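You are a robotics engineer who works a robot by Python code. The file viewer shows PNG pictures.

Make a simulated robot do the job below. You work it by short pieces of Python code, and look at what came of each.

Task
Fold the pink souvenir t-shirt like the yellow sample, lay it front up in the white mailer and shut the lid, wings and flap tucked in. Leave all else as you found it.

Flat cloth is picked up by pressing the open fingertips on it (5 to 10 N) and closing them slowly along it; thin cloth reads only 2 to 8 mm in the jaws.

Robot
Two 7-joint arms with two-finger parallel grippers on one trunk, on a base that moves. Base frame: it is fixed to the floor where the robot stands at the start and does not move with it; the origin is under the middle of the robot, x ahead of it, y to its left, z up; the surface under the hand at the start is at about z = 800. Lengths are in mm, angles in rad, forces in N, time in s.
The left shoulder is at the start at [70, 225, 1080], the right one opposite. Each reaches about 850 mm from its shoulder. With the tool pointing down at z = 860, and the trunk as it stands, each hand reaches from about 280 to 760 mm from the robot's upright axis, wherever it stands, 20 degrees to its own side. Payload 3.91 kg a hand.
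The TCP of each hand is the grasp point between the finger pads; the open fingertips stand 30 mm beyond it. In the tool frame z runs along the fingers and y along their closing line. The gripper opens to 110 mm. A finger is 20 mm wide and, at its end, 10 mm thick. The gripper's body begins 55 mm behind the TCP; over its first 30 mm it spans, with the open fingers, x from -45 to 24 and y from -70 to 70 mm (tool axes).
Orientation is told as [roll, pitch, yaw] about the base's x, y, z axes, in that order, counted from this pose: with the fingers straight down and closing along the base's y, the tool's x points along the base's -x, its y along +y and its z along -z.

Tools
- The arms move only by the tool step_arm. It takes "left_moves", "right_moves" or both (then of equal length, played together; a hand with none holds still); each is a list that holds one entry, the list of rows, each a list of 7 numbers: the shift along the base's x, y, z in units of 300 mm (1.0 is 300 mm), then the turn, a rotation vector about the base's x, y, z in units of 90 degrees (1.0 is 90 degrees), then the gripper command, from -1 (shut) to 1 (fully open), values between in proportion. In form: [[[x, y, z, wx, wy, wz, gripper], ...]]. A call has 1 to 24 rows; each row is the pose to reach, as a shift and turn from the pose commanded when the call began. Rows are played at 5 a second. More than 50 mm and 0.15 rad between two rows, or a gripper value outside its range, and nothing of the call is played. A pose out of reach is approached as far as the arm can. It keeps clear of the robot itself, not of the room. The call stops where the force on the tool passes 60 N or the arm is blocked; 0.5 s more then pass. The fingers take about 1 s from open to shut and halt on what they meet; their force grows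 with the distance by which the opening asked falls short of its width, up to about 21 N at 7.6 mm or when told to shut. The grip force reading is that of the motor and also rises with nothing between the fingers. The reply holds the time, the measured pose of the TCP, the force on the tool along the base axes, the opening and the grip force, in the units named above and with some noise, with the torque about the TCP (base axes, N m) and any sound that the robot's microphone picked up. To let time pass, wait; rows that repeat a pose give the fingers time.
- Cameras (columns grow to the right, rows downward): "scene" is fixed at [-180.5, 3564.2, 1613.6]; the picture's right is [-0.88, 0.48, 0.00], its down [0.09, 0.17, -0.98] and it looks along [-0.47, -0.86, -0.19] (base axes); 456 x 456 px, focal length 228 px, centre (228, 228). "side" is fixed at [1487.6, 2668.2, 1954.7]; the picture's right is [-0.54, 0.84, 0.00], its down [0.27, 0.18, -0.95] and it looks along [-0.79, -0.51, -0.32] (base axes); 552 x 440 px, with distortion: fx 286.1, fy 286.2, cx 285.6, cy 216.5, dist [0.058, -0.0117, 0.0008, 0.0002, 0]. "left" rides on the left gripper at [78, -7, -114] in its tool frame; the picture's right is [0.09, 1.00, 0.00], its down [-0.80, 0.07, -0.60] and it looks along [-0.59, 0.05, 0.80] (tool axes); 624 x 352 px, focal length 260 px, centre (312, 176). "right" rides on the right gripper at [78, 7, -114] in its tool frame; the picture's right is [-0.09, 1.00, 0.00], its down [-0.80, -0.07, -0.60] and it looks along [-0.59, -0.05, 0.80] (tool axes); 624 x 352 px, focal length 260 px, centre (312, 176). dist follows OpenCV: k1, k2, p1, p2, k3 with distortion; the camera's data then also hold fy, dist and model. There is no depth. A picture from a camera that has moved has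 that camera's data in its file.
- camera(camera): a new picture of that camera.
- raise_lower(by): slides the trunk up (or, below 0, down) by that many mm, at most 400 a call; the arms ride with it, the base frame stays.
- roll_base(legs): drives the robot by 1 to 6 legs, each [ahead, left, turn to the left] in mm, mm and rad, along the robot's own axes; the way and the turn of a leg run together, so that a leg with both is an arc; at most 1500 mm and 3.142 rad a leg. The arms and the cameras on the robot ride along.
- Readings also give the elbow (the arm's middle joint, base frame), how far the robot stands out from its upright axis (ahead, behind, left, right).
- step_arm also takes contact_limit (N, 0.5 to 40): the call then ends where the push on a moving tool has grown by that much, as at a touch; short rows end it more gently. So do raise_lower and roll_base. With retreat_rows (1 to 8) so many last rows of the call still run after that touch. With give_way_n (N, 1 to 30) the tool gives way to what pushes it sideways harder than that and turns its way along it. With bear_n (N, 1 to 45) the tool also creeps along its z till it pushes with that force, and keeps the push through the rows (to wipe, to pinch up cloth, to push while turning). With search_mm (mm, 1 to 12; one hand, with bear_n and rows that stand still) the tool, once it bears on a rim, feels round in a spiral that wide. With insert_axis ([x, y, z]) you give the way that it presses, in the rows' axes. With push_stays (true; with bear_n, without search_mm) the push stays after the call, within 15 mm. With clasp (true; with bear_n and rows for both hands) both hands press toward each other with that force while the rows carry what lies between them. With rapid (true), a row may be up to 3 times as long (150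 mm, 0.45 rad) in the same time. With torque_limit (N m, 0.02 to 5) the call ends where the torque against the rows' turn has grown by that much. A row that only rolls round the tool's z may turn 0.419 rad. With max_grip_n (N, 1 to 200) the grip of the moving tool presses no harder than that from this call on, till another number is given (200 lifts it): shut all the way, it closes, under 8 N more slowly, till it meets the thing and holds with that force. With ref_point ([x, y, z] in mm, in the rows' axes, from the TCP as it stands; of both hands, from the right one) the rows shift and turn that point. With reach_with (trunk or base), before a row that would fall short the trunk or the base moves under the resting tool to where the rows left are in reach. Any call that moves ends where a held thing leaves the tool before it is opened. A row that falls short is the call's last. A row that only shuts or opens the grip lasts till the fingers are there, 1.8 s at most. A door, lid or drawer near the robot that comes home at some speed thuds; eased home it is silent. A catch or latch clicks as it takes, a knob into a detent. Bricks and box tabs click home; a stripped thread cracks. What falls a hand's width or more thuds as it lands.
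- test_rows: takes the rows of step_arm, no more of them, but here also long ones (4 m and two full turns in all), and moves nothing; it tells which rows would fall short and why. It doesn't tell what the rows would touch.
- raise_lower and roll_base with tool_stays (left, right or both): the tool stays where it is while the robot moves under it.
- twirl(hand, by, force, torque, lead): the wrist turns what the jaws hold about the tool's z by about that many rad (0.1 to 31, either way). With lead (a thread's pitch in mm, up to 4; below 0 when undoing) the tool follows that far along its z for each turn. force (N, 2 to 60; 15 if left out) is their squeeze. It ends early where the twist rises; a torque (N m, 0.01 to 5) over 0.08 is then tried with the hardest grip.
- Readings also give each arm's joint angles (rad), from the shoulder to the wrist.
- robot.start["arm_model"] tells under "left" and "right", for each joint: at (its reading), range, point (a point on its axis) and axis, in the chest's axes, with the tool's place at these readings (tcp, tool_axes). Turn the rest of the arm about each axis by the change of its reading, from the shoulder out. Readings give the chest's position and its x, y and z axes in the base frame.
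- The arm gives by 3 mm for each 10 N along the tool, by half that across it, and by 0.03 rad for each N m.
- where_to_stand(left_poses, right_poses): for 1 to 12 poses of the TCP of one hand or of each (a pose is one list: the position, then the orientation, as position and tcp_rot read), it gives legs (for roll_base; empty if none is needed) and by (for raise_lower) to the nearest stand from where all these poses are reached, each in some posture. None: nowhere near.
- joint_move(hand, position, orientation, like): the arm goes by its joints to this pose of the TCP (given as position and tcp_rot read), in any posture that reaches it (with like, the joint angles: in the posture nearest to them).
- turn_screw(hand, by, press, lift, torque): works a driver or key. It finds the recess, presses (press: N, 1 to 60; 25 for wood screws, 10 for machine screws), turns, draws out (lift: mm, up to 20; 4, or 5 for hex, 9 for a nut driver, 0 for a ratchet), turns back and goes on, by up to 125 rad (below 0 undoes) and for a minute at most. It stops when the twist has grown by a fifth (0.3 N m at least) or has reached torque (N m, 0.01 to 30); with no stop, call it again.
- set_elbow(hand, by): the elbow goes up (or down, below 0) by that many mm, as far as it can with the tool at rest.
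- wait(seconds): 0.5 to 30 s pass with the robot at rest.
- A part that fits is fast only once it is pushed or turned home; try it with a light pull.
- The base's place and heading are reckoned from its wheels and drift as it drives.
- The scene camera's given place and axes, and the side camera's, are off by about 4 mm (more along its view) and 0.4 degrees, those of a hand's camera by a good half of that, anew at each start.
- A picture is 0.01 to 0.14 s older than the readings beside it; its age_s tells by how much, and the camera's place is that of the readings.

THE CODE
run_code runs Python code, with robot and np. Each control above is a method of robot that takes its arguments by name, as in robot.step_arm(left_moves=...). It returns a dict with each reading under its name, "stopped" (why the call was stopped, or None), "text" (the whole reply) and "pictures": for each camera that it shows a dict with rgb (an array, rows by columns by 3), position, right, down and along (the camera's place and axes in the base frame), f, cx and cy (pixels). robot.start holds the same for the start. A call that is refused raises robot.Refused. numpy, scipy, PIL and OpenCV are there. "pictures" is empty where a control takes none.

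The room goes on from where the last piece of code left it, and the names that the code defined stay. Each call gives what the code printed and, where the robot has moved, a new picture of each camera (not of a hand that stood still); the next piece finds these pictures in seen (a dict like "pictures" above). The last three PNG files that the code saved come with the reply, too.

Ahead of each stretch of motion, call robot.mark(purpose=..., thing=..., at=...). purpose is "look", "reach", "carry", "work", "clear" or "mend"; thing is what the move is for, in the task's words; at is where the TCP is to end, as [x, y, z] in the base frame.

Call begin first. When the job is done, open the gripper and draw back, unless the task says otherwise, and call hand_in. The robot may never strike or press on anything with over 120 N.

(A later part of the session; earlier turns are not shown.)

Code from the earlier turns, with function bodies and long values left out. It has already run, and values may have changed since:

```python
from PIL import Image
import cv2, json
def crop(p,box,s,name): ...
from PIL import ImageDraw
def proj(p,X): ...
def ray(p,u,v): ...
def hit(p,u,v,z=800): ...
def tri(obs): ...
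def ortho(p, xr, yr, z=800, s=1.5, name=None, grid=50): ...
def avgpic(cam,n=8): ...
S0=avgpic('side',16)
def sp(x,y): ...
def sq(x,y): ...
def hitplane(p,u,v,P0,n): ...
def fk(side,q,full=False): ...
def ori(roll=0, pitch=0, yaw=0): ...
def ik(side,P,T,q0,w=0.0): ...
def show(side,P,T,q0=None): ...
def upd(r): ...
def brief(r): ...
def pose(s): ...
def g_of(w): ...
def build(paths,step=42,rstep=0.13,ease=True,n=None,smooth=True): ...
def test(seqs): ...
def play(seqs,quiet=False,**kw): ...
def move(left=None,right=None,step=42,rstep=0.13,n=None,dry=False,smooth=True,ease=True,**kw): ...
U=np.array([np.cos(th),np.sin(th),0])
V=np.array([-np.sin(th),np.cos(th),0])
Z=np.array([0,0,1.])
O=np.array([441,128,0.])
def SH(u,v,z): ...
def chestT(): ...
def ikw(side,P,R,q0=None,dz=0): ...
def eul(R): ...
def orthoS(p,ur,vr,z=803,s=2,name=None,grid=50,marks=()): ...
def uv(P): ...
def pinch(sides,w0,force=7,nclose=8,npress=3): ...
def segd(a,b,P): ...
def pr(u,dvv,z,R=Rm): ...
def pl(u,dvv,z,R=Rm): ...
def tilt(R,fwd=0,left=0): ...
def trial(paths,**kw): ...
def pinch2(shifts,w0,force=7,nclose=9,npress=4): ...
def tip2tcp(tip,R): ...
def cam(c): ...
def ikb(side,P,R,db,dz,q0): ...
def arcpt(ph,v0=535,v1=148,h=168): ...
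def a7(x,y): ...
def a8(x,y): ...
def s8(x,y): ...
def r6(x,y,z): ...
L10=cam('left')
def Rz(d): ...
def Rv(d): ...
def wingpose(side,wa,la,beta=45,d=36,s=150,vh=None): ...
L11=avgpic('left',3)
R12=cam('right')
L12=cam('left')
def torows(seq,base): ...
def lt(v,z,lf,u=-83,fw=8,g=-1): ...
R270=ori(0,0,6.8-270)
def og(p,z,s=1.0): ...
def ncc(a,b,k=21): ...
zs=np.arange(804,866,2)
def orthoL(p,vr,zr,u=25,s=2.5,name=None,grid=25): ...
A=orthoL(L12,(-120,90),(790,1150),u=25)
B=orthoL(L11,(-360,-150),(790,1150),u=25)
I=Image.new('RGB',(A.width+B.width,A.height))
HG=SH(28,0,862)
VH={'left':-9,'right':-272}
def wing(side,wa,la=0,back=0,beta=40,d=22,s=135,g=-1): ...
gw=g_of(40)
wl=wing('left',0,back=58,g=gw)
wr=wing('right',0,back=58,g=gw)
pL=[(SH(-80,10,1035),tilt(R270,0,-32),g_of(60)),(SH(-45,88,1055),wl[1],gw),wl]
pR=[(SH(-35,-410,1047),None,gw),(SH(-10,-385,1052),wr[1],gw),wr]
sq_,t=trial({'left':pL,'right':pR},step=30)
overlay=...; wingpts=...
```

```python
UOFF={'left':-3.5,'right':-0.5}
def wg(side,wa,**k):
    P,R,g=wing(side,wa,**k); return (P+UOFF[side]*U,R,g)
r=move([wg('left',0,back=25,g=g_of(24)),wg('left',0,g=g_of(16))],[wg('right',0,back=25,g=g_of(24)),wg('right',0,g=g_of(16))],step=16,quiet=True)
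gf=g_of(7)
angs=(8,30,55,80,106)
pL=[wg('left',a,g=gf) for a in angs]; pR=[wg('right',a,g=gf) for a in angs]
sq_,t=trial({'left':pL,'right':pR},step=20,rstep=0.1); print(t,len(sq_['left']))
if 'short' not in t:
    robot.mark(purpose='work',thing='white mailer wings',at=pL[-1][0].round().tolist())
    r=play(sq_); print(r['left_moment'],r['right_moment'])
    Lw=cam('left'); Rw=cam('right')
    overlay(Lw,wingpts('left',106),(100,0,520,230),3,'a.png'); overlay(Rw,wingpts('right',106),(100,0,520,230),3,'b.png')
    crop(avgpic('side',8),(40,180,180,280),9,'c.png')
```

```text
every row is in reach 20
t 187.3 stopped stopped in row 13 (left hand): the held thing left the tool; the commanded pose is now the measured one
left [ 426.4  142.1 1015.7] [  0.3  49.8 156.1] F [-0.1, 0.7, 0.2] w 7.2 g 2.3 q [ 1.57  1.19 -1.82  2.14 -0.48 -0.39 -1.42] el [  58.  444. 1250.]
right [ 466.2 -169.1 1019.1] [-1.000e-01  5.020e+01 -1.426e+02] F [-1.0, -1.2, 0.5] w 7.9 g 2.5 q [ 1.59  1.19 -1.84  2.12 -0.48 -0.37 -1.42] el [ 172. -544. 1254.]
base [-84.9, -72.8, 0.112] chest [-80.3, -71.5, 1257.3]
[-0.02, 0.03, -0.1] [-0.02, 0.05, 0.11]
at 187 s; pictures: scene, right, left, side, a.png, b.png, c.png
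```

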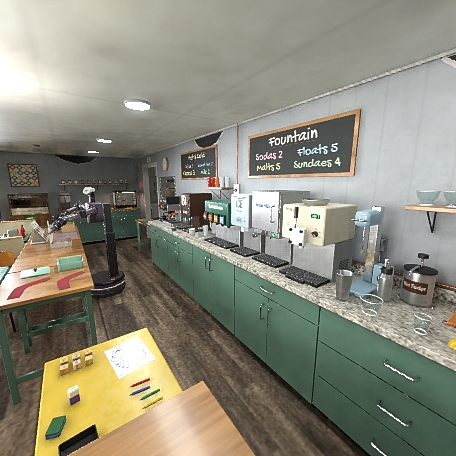

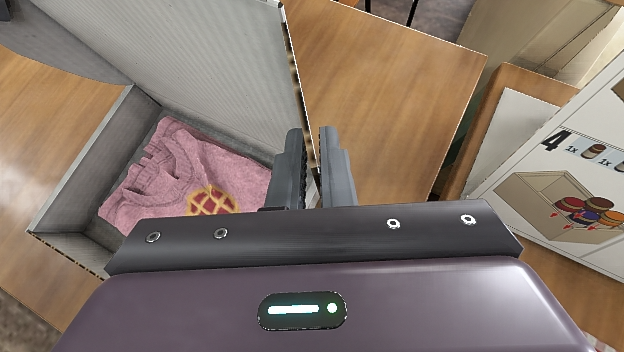

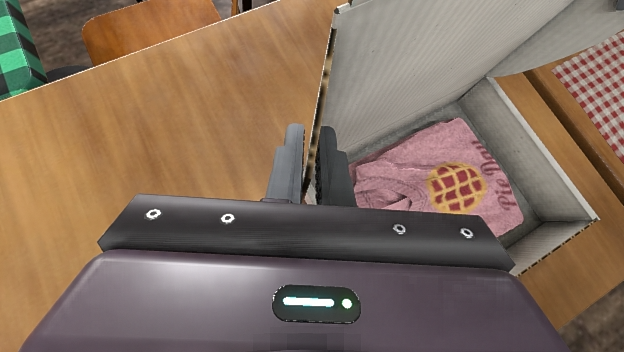

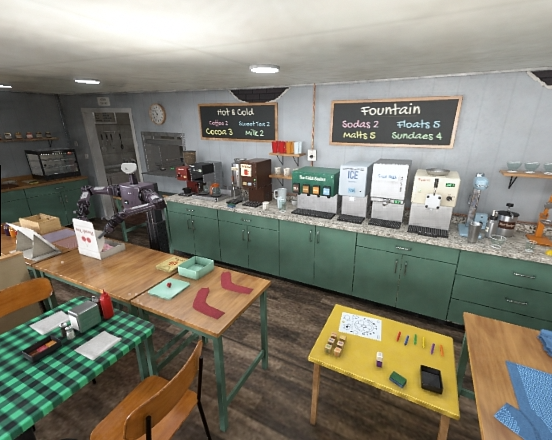

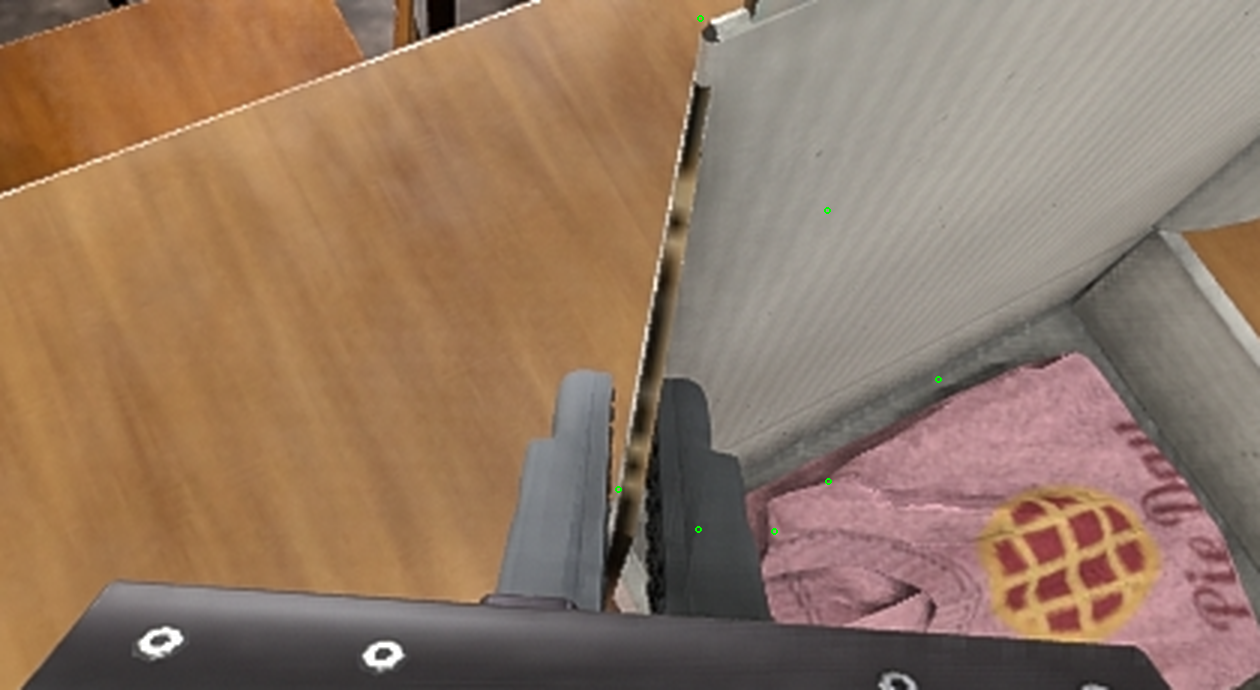

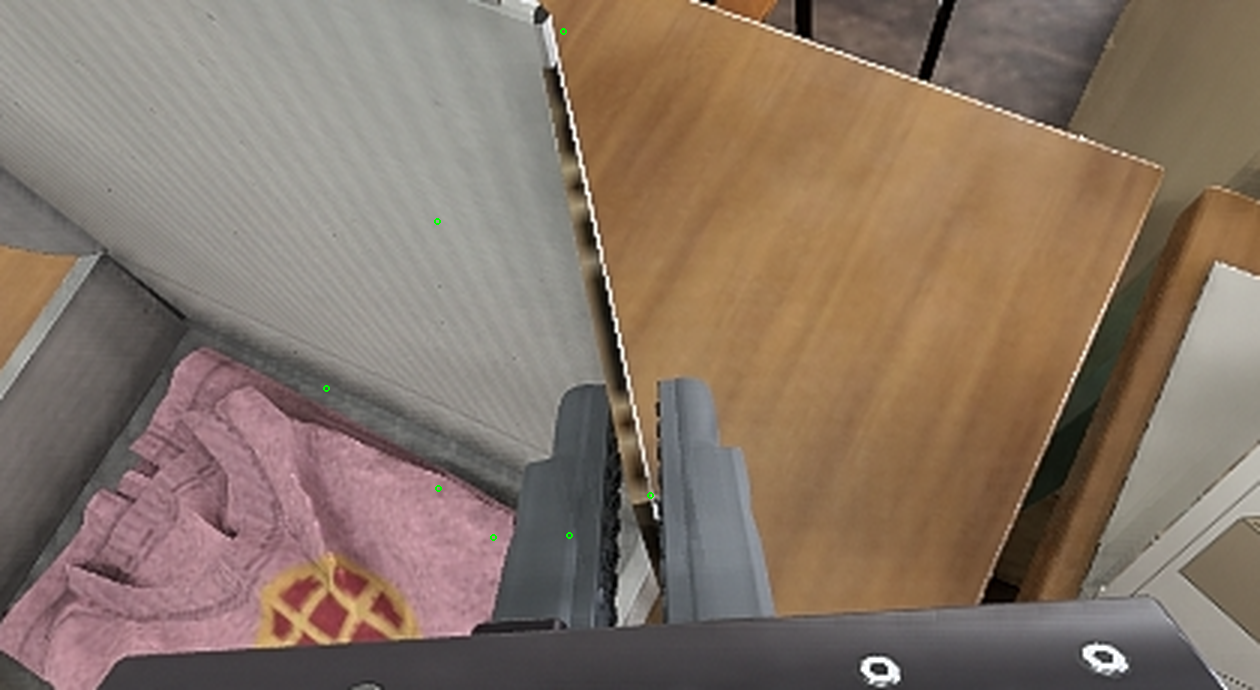

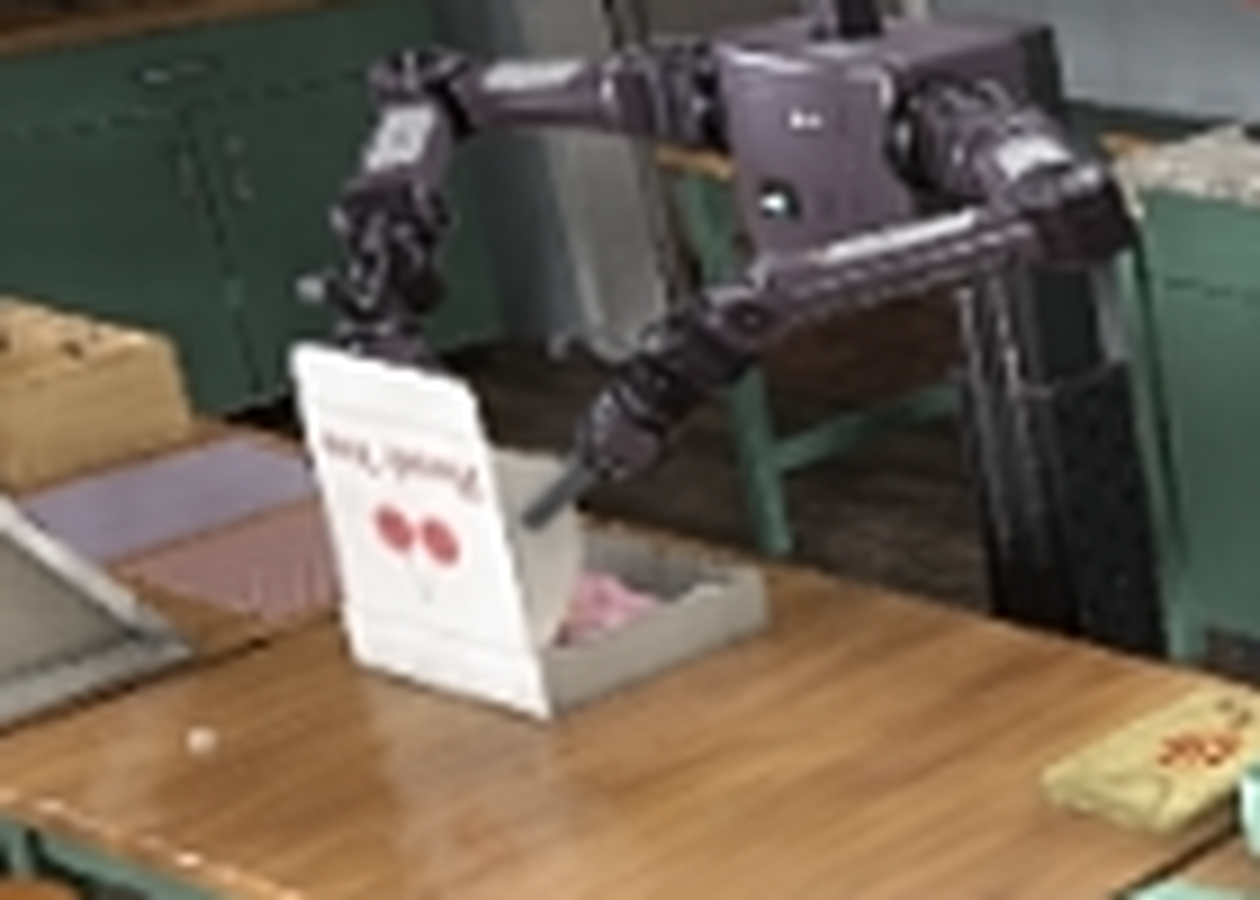

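```python
angs=(75,90,106)
pL=[wg('left',a,g=gf) for a in angs]; pR=[wg('right',a,g=gf) for a in angs]
sq_,t=trial({'left':pL,'right':pR},step=20,rstep=0.1); print(t,len(sq_['left']))
if 'short' not in t:
    r=play(sq_); print(r['left_moment'],r['right_moment'])
    Lw=cam('left'); Rw=cam('right')
    overlay(Lw,wingpts('left',100),(100,0,520,230),3,'a.png'); overlay(Rw,wingpts('right',100),(100,0,520,230),3,'b.png')
    crop(avgpic('side',8),(40,180,180,280),9,'c.png')
```

```text
every row is in reach 10
t 188.5 stopped stopped in row 4 (right hand): the held thing left the tool; the commanded pose is now the measured one
left [ 421.9  133.3 1018.1] [-1.000e-01  5.010e+01  1.662e+02] F [-0.9, 2.1, 0.2] w 6.6 g 1.0 q [ 1.55  1.12 -1.8   2.19 -0.56 -0.63 -1.2 ] el [  78.  436. 1248.]
right [ 461.2 -162.7 1019.2] [   0.2   50.4 -152.3] F [0.0, -2.7, 0.2] w 7.5 g 0.8 q [ 1.57  1.12 -1.82  2.17 -0.55 -0.6  -1.22] el [ 187. -530. 1250.]
base [-84.8, -72.8, 0.112] chest [-80.8, -71.6, 1257.3]
[0.02, 0.0, -0.03] [0.03, 0.02, 0.04]
at 189 s; pictures: scene, right, left, side, a.png, b.png, c.png
```

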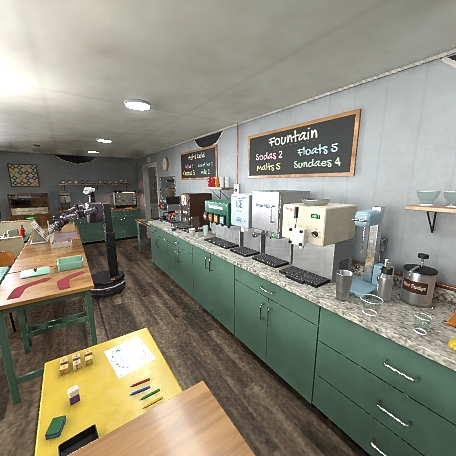

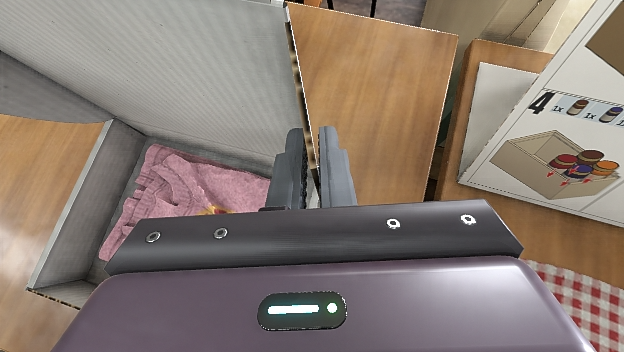

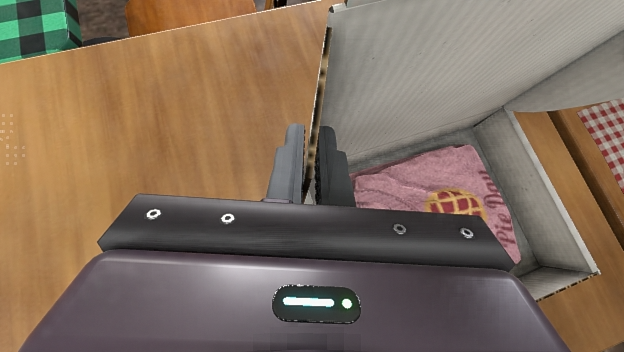

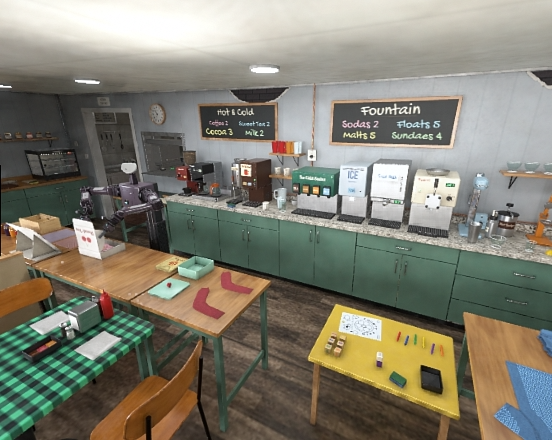

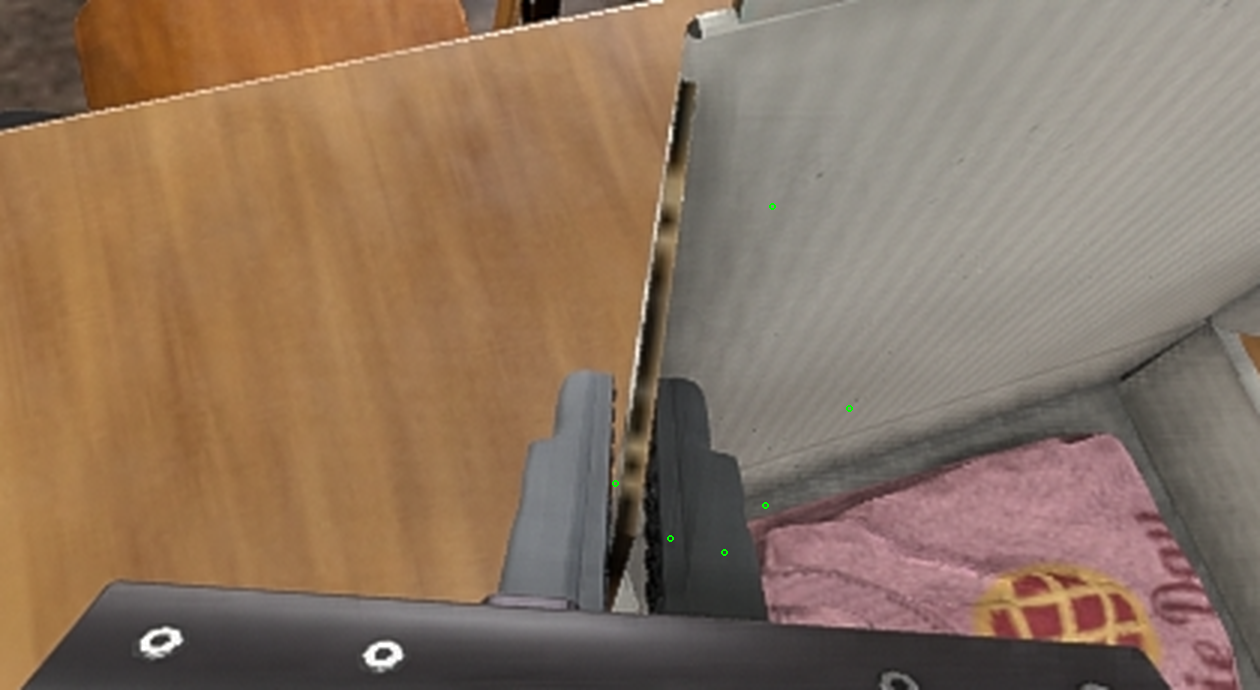

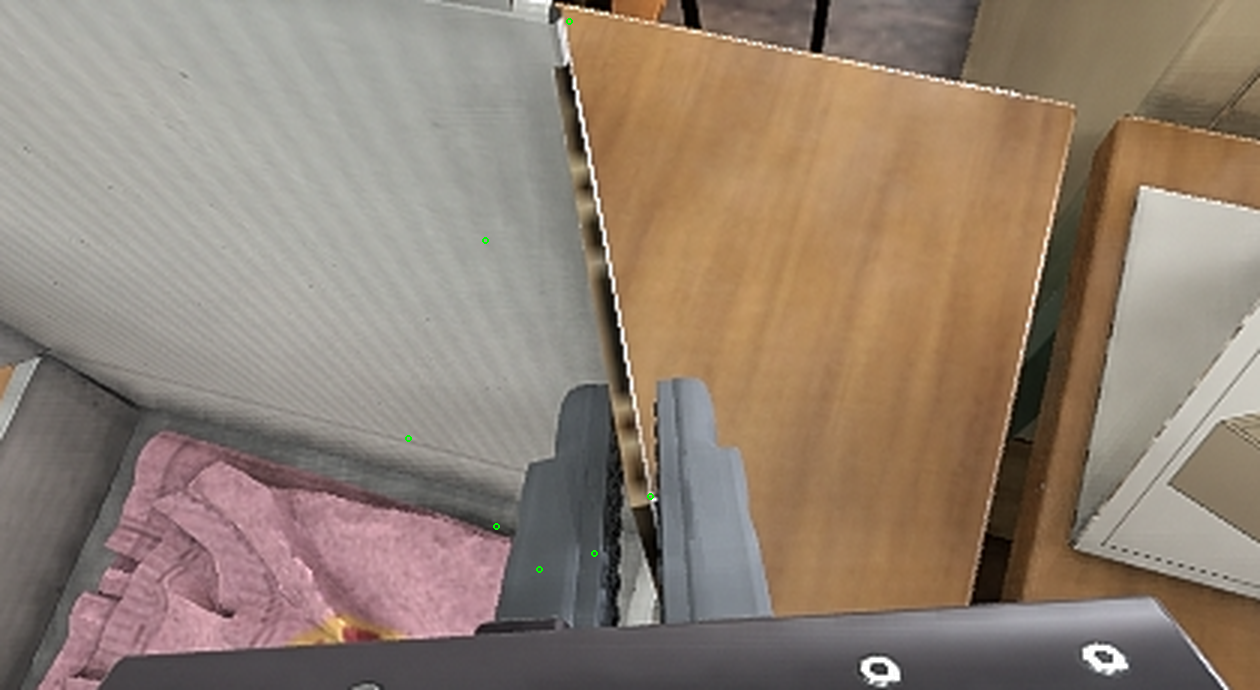

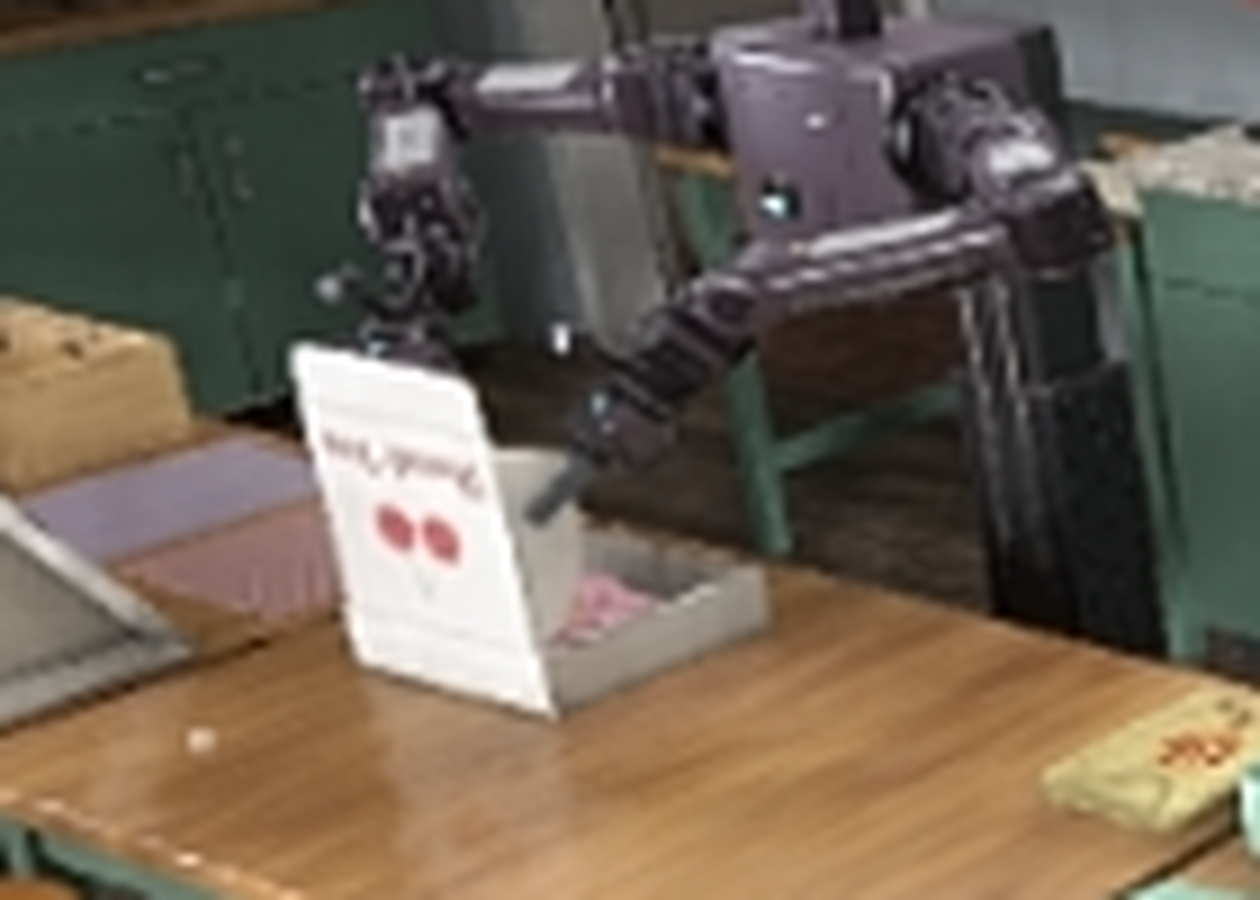

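```python
def wg2(side,wa,inw,w,**k):
    sg=1 if side=='left' else -1
    P,R,g=wg(side,wa,g=g_of(w),**k); n=Rz(sg*wa)@(-U); return (P+inw*n,R,g)
pL=[wg2('left',72,4.5,16),wg2('left',90,6,16),wg2('left',108,7,16)]; pR=[wg2('right',72,4.5,16),wg2('right',90,6,16),wg2('right',108,7,16)]
sq_,t=trial({'left':pL,'right':pR},step=20,rstep=0.1); print(t,len(sq_['left']))
if 'short' not in t:
    r=play(sq_); print(r['left_moment'],r['right_moment'])
    Lw=cam('left'); Rw=cam('right')
    overlay(Lw,wingpts('left',105),(100,0,520,230),3,'a.png'); overlay(Rw,wingpts('right',105),(100,0,520,230),3,'b.png')
    crop(avgpic('side',8),(40,180,180,280),9,'c.png')
```

```text
every row is in reach 8
t 190.8 stopped None
left [ 430.    98.1 1015.5] [  -0.5   49.7 -155.5] F [-1.2, 6.7, -0.1] w 16.8 g 3.0 q [ 1.86  0.3  -2.05  1.94 -1.47 -0.69  0.46] el [ 232.  264. 1330.]
right [ 459.  -124.1 1013.7] [  0.5  49.7 168.4] F [1.2, -6.4, -1.3] w 17.0 g 2.9 q [ 1.83  0.32 -2.02  1.93 -1.47 -0.71  0.43] el [ 298. -336. 1325.]
base [-84.9, -72.8, 0.112] chest [-78.3, -71.4, 1256.9]
[-0.03, 0.05, 0.04] [-0.02, 0.0, -0.11]
at 191 s; pictures: scene, right, left, side, a.png, b.png, c.png
```

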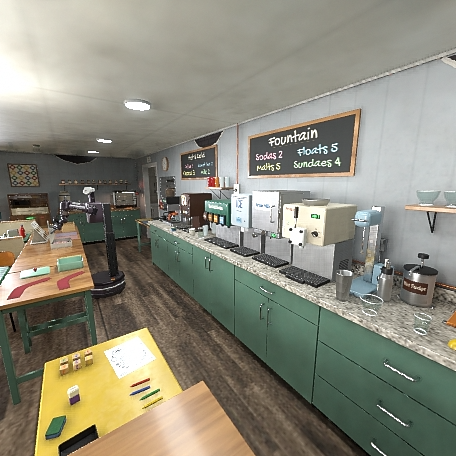

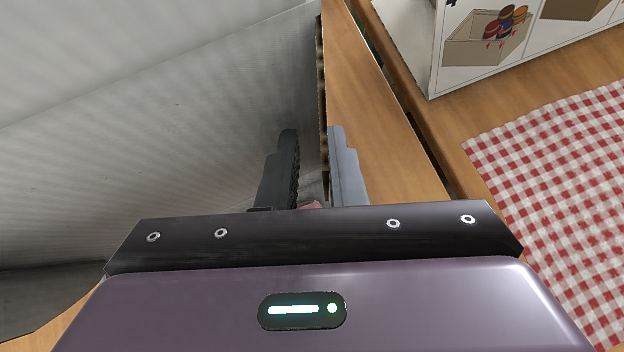

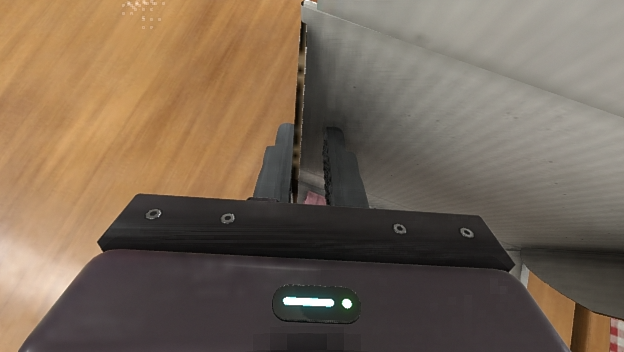

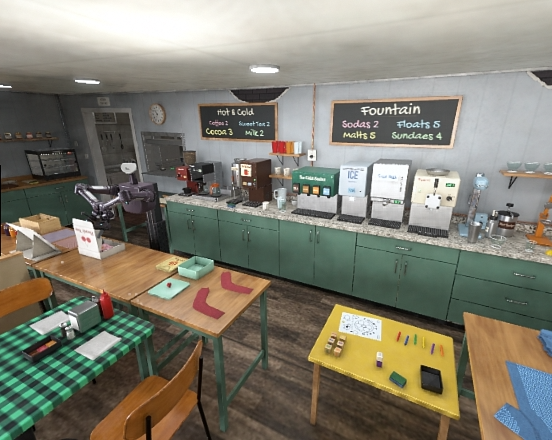

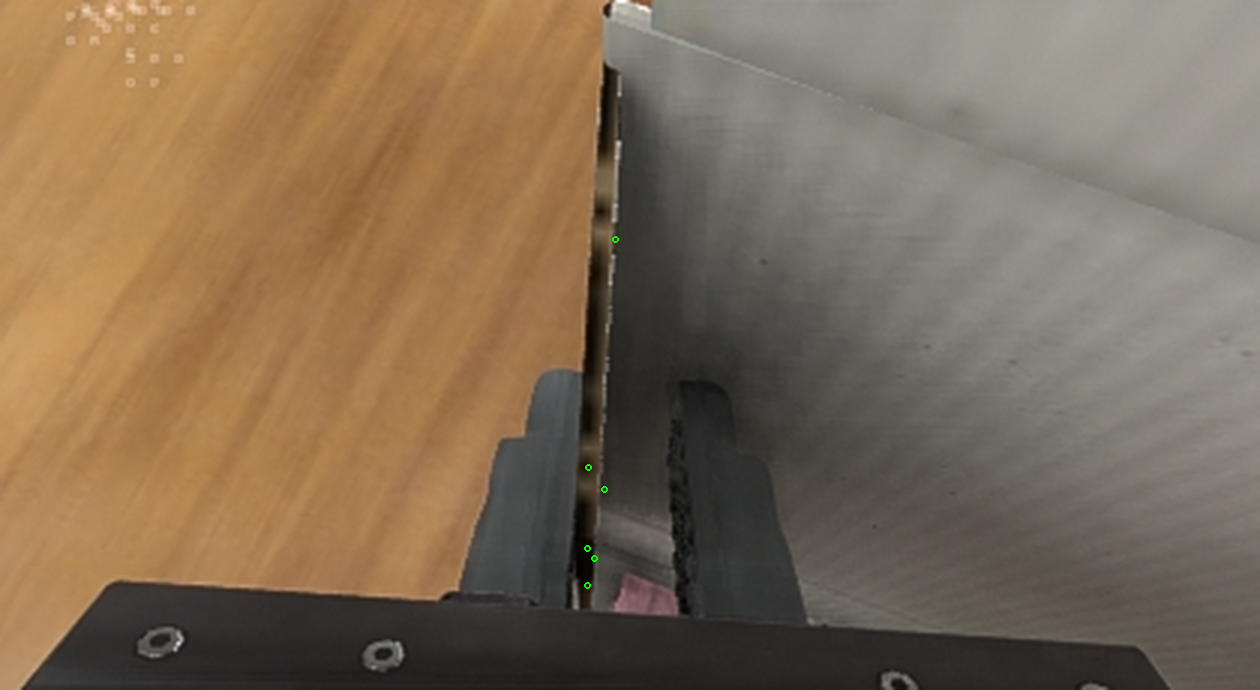

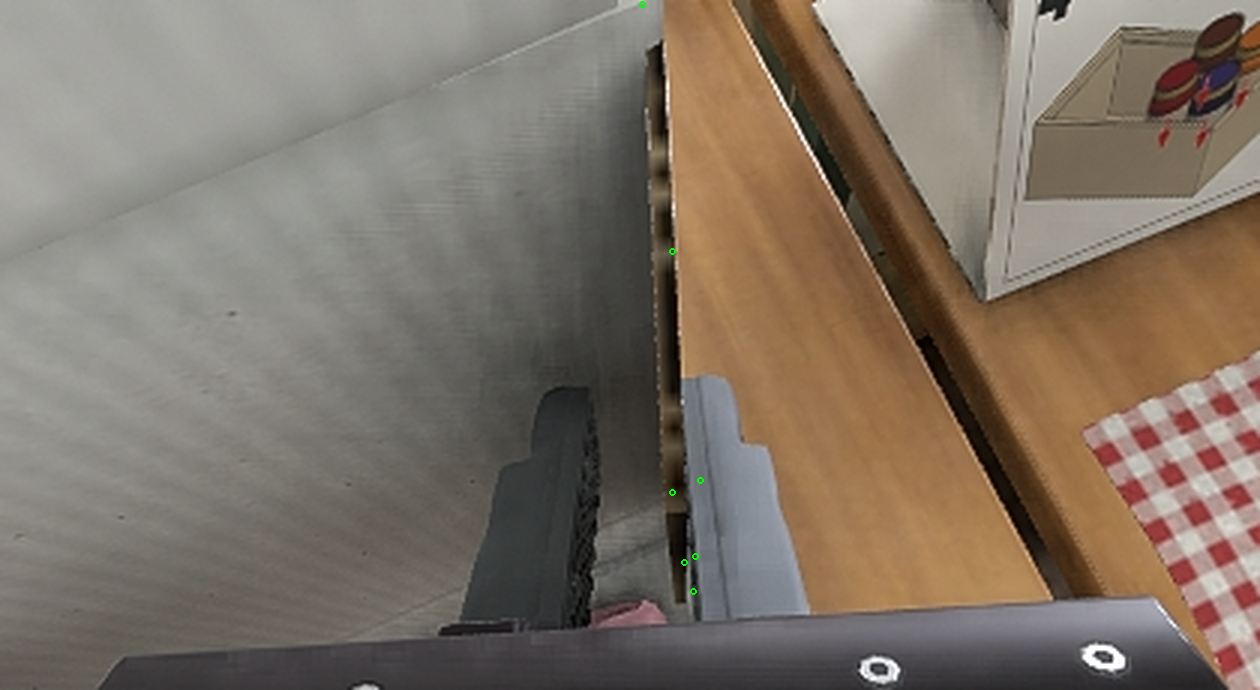

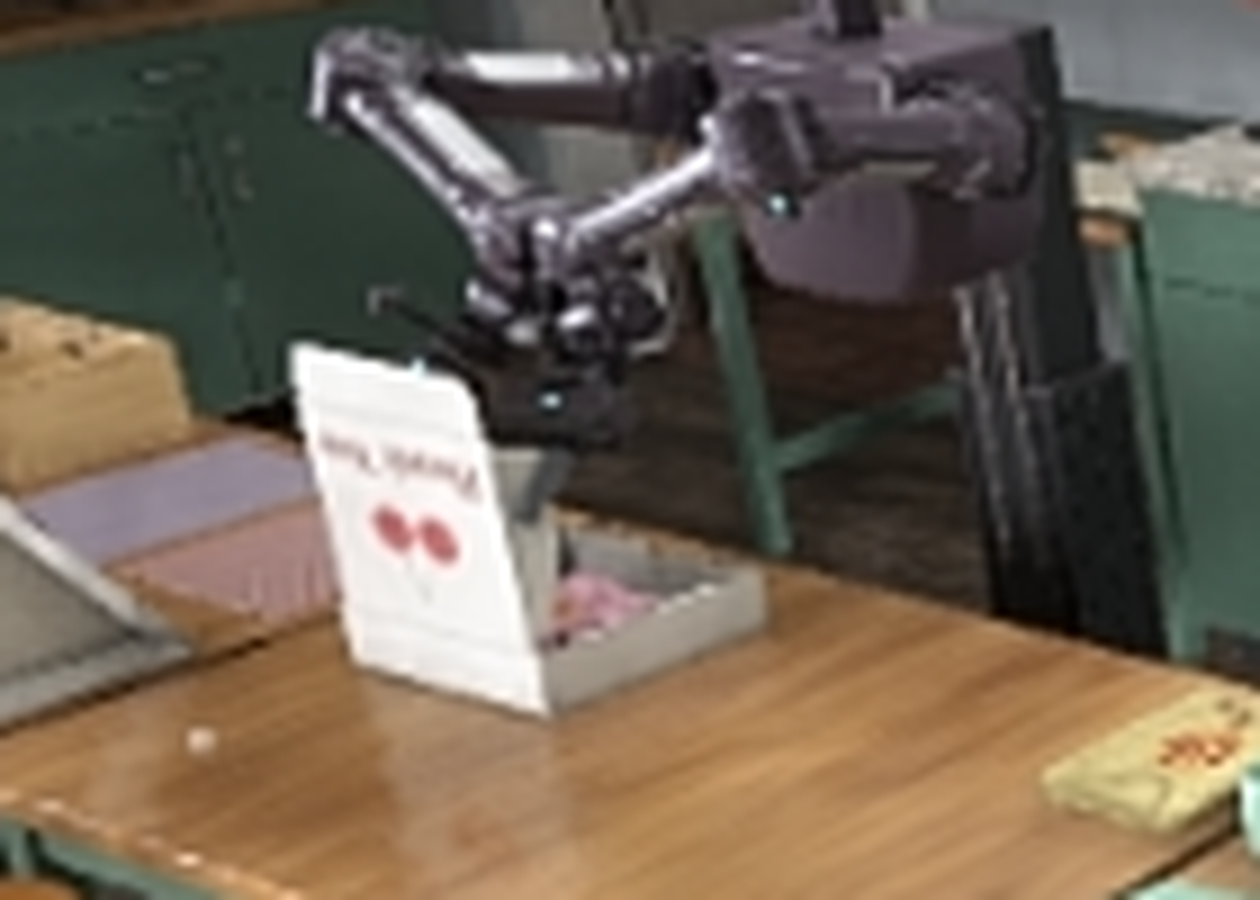

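```python
pL=[wg2('left',100,-8,36,back=3)]; pR=[wg2('right',100,-8,36,back=3)]
r=move(pL,pR,n=5); print(r['left_moment'],r['right_moment'])
Lw=cam('left'); Rw=cam('right')
def multi(side): 
    sg=1 if side=='left' else -1
    return [HG+UOFF[side]*U+VH[side]*V+Rz(sg*wa)@(sg*V*55+Z*190) for wa in (60,70,80,90,100,110)]+[HG+UOFF[side]*U+VH[side]*V+Z*210]
overlay(Lw,multi('left'),(100,0,520,230),3,'a.png'); overlay(Rw,multi('right'),(100,0,520,230),3,'b.png')
```

```text
t 193.0 stopped None
left [ 418.   113.  1018.5] [   0.6   50.1 -162.7] F [-0.2, 0.6, -0.2] w 36.8 g 0.8 q [ 1.96  0.44 -2.15  2.1  -1.25 -0.75  0.27] el [ 208.  300. 1350.]
right [ 452.6 -143.6 1018.7] [ -0.2  50.  177.4] F [-0.8, -1.5, 1.0] w 36.6 g 0.8 q [ 1.94  0.48 -2.13  2.09 -1.21 -0.76  0.17] el [ 281. -382. 1351.]
base [-84.9, -72.8, 0.112] chest [-78.6, -71.4, 1257.0]
[-0.01, 0.03, 0.0] [-0.01, 0.04, 0.04]
at 193 s; pictures: scene, right, left, side, a.png, b.png
```

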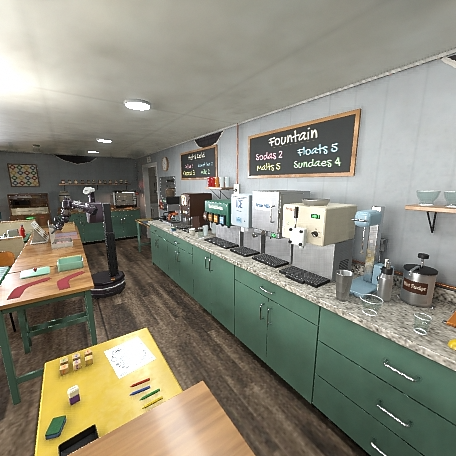

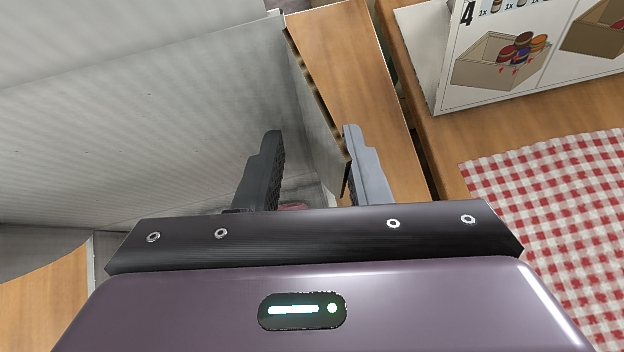

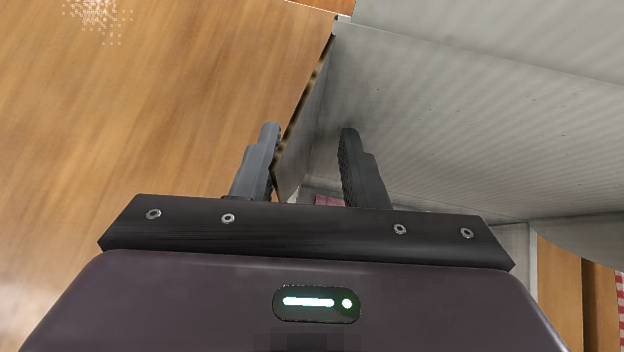

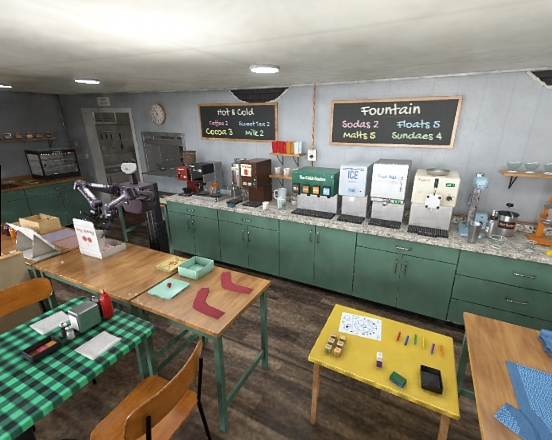

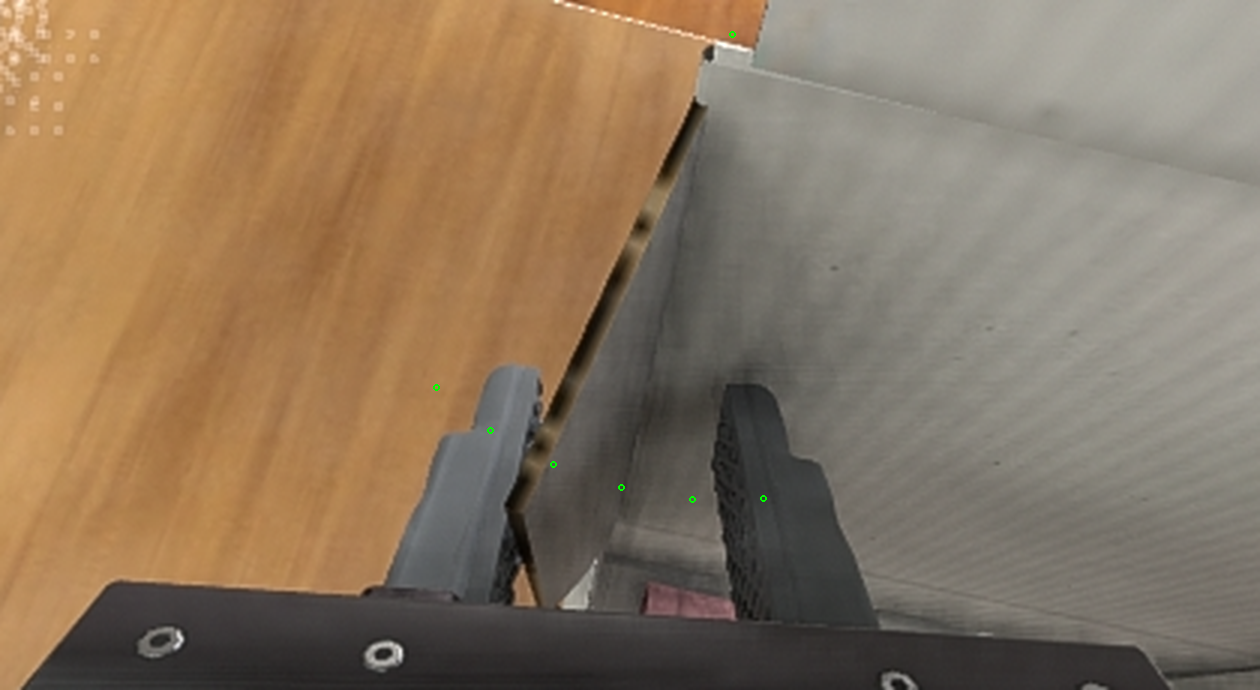

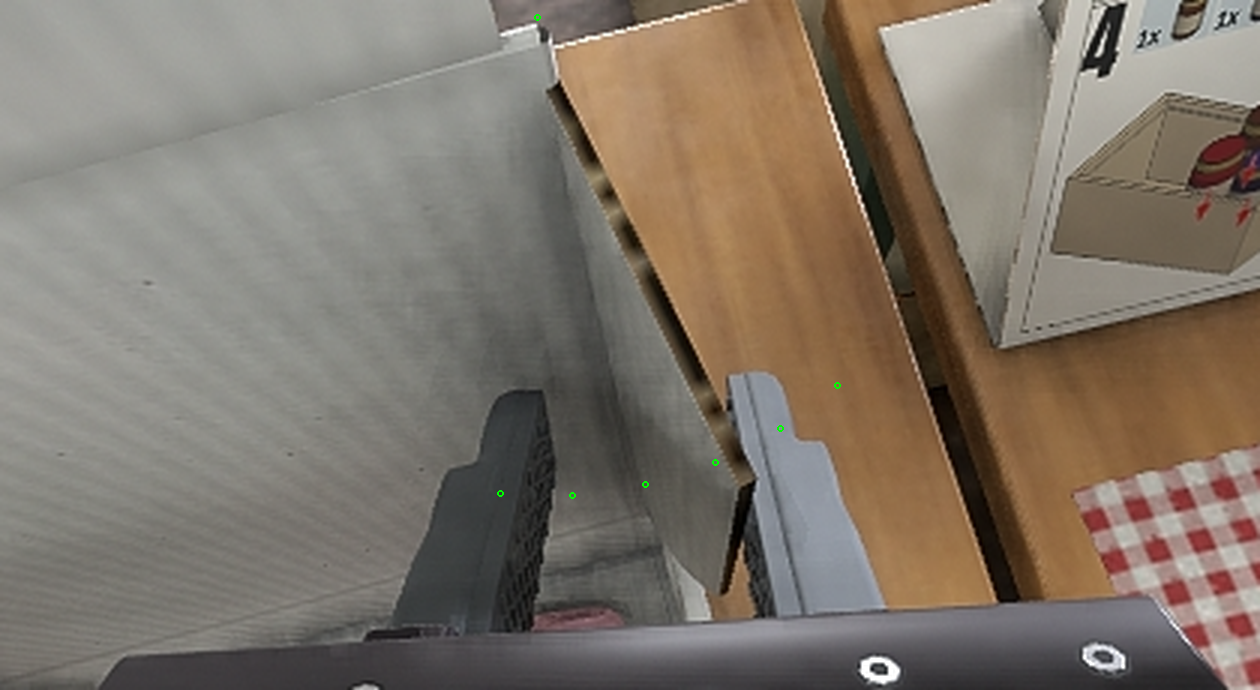

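```python
for p,pts in ((Lw,[(712,60),(760,68),(1000,124),(1250,180)]),(Rw,[(543,42),(495,55),(250,118),(10,182)])):
    print(uv(p['position']),[[uv(hitplane(p,100+x/3,y/3,SH(u,0,0),U))[1:] for u in (20,25)] for x,y in pts])
def flap(side,ph,vF=-141,back=0,gam=45,d=22,g=-1,uF=26,zF=1073):
    sg=1 if side=='left' else -1
    R=tilt(ori(0,0,6.8+90*sg),0,-(90-gam)*sg); P=Z*d-(30+back)*R[:,2]
    return (SH(uF,vF,zF)+Rv(-ph)@P,Rv(-ph)@R,g)
for gam in (45,35,55):
    for side in ('left','right'):
        q=np.array([1.85,0.92,-2.07,1.36,-0.74,0.97,-2.37]); o=[]
        for ph in (0,25,50,70,90,108):
            P,R,_=flap(side,ph,gam=gam); q,e,m,pts=ikw(side,P,R,q); o.append('%.0f/%.2f/%.2f'%(e,m,q[6]))
        print(gam,side,o,q.round(2),uv(pts[3]))
```

```text
[ -60.6  -10.5 1151.6] [[array([  -7.3, 1072. ]), array([  -7.1, 1067.1])], [array([ -13.3, 1072.6]), array([ -13.4, 1067.7])], [array([ -43.5, 1073.4]), array([ -45.6, 1068.6])], [array([ -74.6, 1074.6]), array([ -78.6, 1069.9])]]
[ -56.9 -271.4 1149.2] [[array([-271.9, 1075.6]), array([-271.9, 1070.8])], [array([-266.2, 1075.4]), array([-265.8, 1070.6])], [array([-236.6, 1074.9]), array([-234.3, 1070.1])], [array([-206.7, 1074.1]), array([-202.5, 1069.2])]]
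45 left ['0/0.64/-2.00', '0/0.69/-2.22', '0/0.41/-2.59', '0/0.00/-3.00', '40/0.00/-3.00', '93/0.00/-3.00'] [ 1.56  0.51 -2.57  1.5   1.22 -0.02 -3.  ] [-203.   220.5 1239. ]
45 right ['0/0.63/-2.01', '0/0.70/-2.23', '0/0.41/-2.60', '0/0.00/-3.00', '40/0.00/-3.00', '92/0.00/-3.00'] [ 1.54  0.5  -2.57  1.47  1.25  0.01 -3.  ] [-206.3 -498.6 1232. ]
35 left ['0/0.74/-2.03', '0/0.70/-2.30', '0/0.33/-2.67', '0/0.00/-3.00', '36/0.00/-3.00', '75/0.00/-3.00'] [ 1.52  0.49 -2.57  1.36  1.31  0.18 -3.  ] [-202.4  216.7 1226.1]
35 right ['0/0.74/-2.04', '0/0.70/-2.31', '0/0.33/-2.67', '0/0.00/-3.00', '35/0.00/-3.00', '74/0.00/-3.00'] [ 1.52  0.49 -2.57  1.36  1.31  0.19 -3.  ] [-206.3 -497.1 1224.8]
55 left ['0/0.55/-1.96', '0/0.61/-2.10', '0/0.41/-2.45', '0/0.04/-2.96', '37/0.00/-3.00', '87/0.00/-3.00'] [ 1.97  0.37 -2.57  2.05  0.66 -0.99 -3.  ] [-202.5  182.  1351.9]
55 right ['0/0.55/-1.97', '0/0.61/-2.11', '0/0.41/-2.46', '0/0.04/-2.96', '37/0.00/-3.00', '87/0.00/-3.00'] [ 1.97  0.38 -2.57  2.05  0.66 -0.96 -3.  ] [-207.2 -466.2 1350.3]
at 193 s; pictures: none, as the robot has not moved
```

```python
def straddle(side,la,wa=97,w=None,rho=None,th=-20,s=158,d=30,back=0,hu=None):
    """front fingertip corner on the wing's outer face; rear finger hovering over the lid's outside"""
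    sg=1 if side=='left' else -1; ei=-sg*V
    rho=25*la/68 if rho is None else rho
    R=Rz(sg*th)@tilt(ori(0,0,6.8+90*sg),0,-45*sg); x,y,z=R.T
    c=y*np.sign(y@U)
    c2=c*np.cos(np.radians(rho))+x*np.sin(np.radians(rho)); x2=x*np.cos(np.radians(rho))-c*np.sin(np.radians(rho))
    R2=np.stack([x2,np.cross(z,x2),z],1)
    H=HG+UOFF[side]*U+VH[side]*V
    C=H+Rv(-la)@(Rz(sg*wa)@(sg*V*d+2*U)+Z*s)
    en=Rv(-la)@U
    if w is None: w=(6-(C-H)@en+max(0,20*(x2@en)))/(c2@en); w=max(w,44)
    P=C+c2*w/2-9*x2-(30+back)*z
    return (P,R2,g_of(w))
for side in ('left','right'):
    q=np.array([1.85,0.92,-2.07,1.36,-0.74,0.97,-2.37]); o=[]
    for la,wa,bk in [(0,65,45),(0,65,0),(0,97,0),(25,97,0),(50,97,0),(68,97,0)]:
        P,R,g=straddle(side,la,wa,back=bk); q,e,m,pts=ikw(side,P,R,q); o.append('%.0f/%.2f/%.2f w%.0f'%(e,m,q[6],(g+1)*55))
    print(side,o,q.round(2),uv(P))
pL=[wg2('left',100,-8,36,back=58),(SH(-70,25,1105),wing('left',60)[1],g_of(40)),(SH(-25,70,1110),wing('left',10,beta=45)[1],g_of(44)),straddle('left',0,65,back=62)]
fp=flap('right',0,d=38,back=48,g=g_of(36))
pR=[wg2('right',100,-8,36,back=58),(SH(-80,-255,1140),wing('right',65)[1],g_of(36)),(SH(-35,-222,1180),wing('right',20,beta=45)[1],g_of(36)),fp]
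sq_,t=trial({'left':pL,'right':pR},step=30); print(t,len(sq_['left']),uv(pL[-1][0]),uv(fp[0]))
```

```text
left ['0/0.17/-2.52 w44', '0/0.29/-2.54 w44', '0/0.34/-2.52 w44', '0/0.30/-2.70 w44', '0/0.14/-2.87 w57', '0/0.04/-2.97 w78'] [ 1.66  0.84 -2.16  1.64 -0.62  0.72 -2.97] [-91.4  -9.5 920.4]
right ['0/0.15/-2.50 w44', '0/0.27/-2.53 w44', '0/0.31/-2.52 w44', '0/0.30/-2.70 w44', '0/0.13/-2.87 w57', '0/0.04/-2.97 w78'] [ 1.68  0.82 -2.18  1.62 -0.61  0.74 -2.97] [ -88.4 -271.5  920.4]
every row is in reach 20 [  43.3   65.1 1078.7] [  26.  -196.2 1166.2]
at 193 s; pictures: scene, side
```

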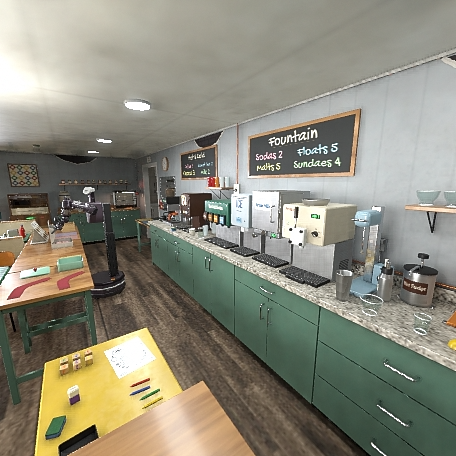

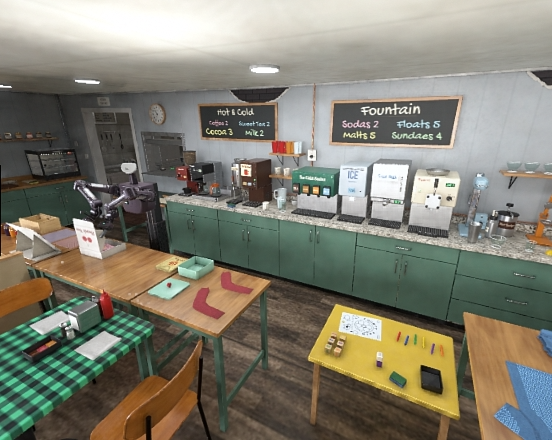

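```python
def boxpts(la=0,wa=(65,65),ph=0):
    P={}
    ss=np.arange(0,212,6.); vv=np.arange(-272,-8,6.)
    lid=np.array([[0,v,s] for v in vv for s in ss]); 
    def W(a): return SH(26,0,862)+(Rv(-la)@(a[:,0:1]*U+a[:,1:2]*V+a[:,2:3]*Z).T).T
    P['lid']=W(lid)
    P['flap']=W(np.array([[-d*np.sin(np.radians(ph)),v,211+d*np.cos(np.radians(ph))] for v in vv[1:-1] for d in np.arange(0,58,4.)]))
    for k,(sg,vh) in enumerate(((1,-9),(-1,-272))):
        a=np.radians(wa[k]); pts=[]
        for s in ss:
            dm=np.interp(s,[4,12,23,43,95,190,210],[0,14,24,35,55,55,0])
            pts+=[[-d*np.sin(a),vh+sg*d*np.cos(a),s] for d in np.r_[np.arange(0,dm,4.),dm]]
        P['wing'+'LR'[k]]=W(np.array(pts))
    P['walls']=np.array([SH(u,v,862) for u in np.arange(-193,27,5.) for v in (4,-5,-277,-286)]+[SH(-192,v,862) for v in np.arange(-286,5,5.)])
    return P
def tooldist(P,R,g,pts):
    w=(g+1)*55; q=(pts-P)@R
    def bd(lo,hi): 
        lo=np.array(lo);hi=np.array(hi); d=np.maximum(lo-q,q-hi); return (np.linalg.norm(np.maximum(d,0),axis=1)+np.minimum(d.max(1),0)).min()
    f=min(bd([-10,w/2,15],[10,w/2+10,30]),bd([-10,-w/2-10,15],[10,-w/2,30]),bd([-10,w/2,-55],[10,w/2+16,15]),bd([-10,-w/2-16,-55],[10,-w/2,15]))
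    b=min(bd([-45,-72,-85],[24,72,-55]),bd([-35,-72,-125],[30,72,-85]),bd([-45,-45,-240],[45,45,-125]),bd([50,-30,-150],[103,30,-100]))
    return f,b
def clearance(seq,parts):
    out={}
    for n,pts in parts.items():
        d=np.array([tooldist(*e,pts) for e in seq]); out[n]='f%.0f@%d b%.0f@%d'%(d[:,0].min(),d[:,0].argmin(),d[:,1].min(),d[:,1].argmin())
    return out
for s in sq_: print(s,clearance(sq_[s][3:],boxpts()))
```

```text
left {'lid': 'f51@15 b120@16', 'flap': 'f57@14 b107@15', 'wingL': 'f20@0 b105@0', 'wingR': 'f239@0 b232@0', 'walls': 'f184@0 b212@0'}
right {'lid': 'f67@0 b101@16', 'flap': 'f16@15 b44@16', 'wingL': 'f179@16 b227@0', 'wingR': 'f27@0 b101@16', 'walls': 'f191@0 b219@0'}
at 193 s; pictures: none, as the robot has not moved
```

```python
robot.mark(purpose='reach',thing='white mailer flap',at=flap('right',0,d=38)[0].round().tolist())
r=play(sq_)
Lw=avgpic('left',2); Rw=avgpic('right',2)
overlay(Lw,multi('left')+[SH(26,-9,862),SH(26,-16,1131)],(100,0,520,230),3,'a.png')
overlay(Rw,[SH(26,v,1131) for v in (-200,-170,-141,-110,-80)]+[SH(26,v,1073) for v in (-200,-141,-80)]+[SH(26,v,862) for v in (-272,-141,-9)],(100,0,520,230),3,'b.png')
crop(avgpic('side',8),(40,180,180,280),9,'c.png')
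```

```text
t 197.4 stopped None
left [ 475.6  198.6 1078.6] [-0.5 45.3 76.3] F [-0.5, 0.1, -0.9] w 43.6 g 0.0 q [ 1.99  0.58 -2.4   1.1  -0.74  1.33 -2.61] el [ 182.  337. 1348.]
right [ 490.6  -61.9 1168. ] [ -0.4  45.1 -83.2] F [0.2, -0.6, -0.8] w 36.0 g 0.1 q [ 2.13  0.64 -2.12  1.52 -0.52  0.86 -1.78] el [ 245. -428. 1381.]
base [-84.8, -72.8, 0.112] chest [-77.5, -72.4, 1256.0]
at 197 s; pictures: scene, right, left, side, a.png, b.png, c.png
```

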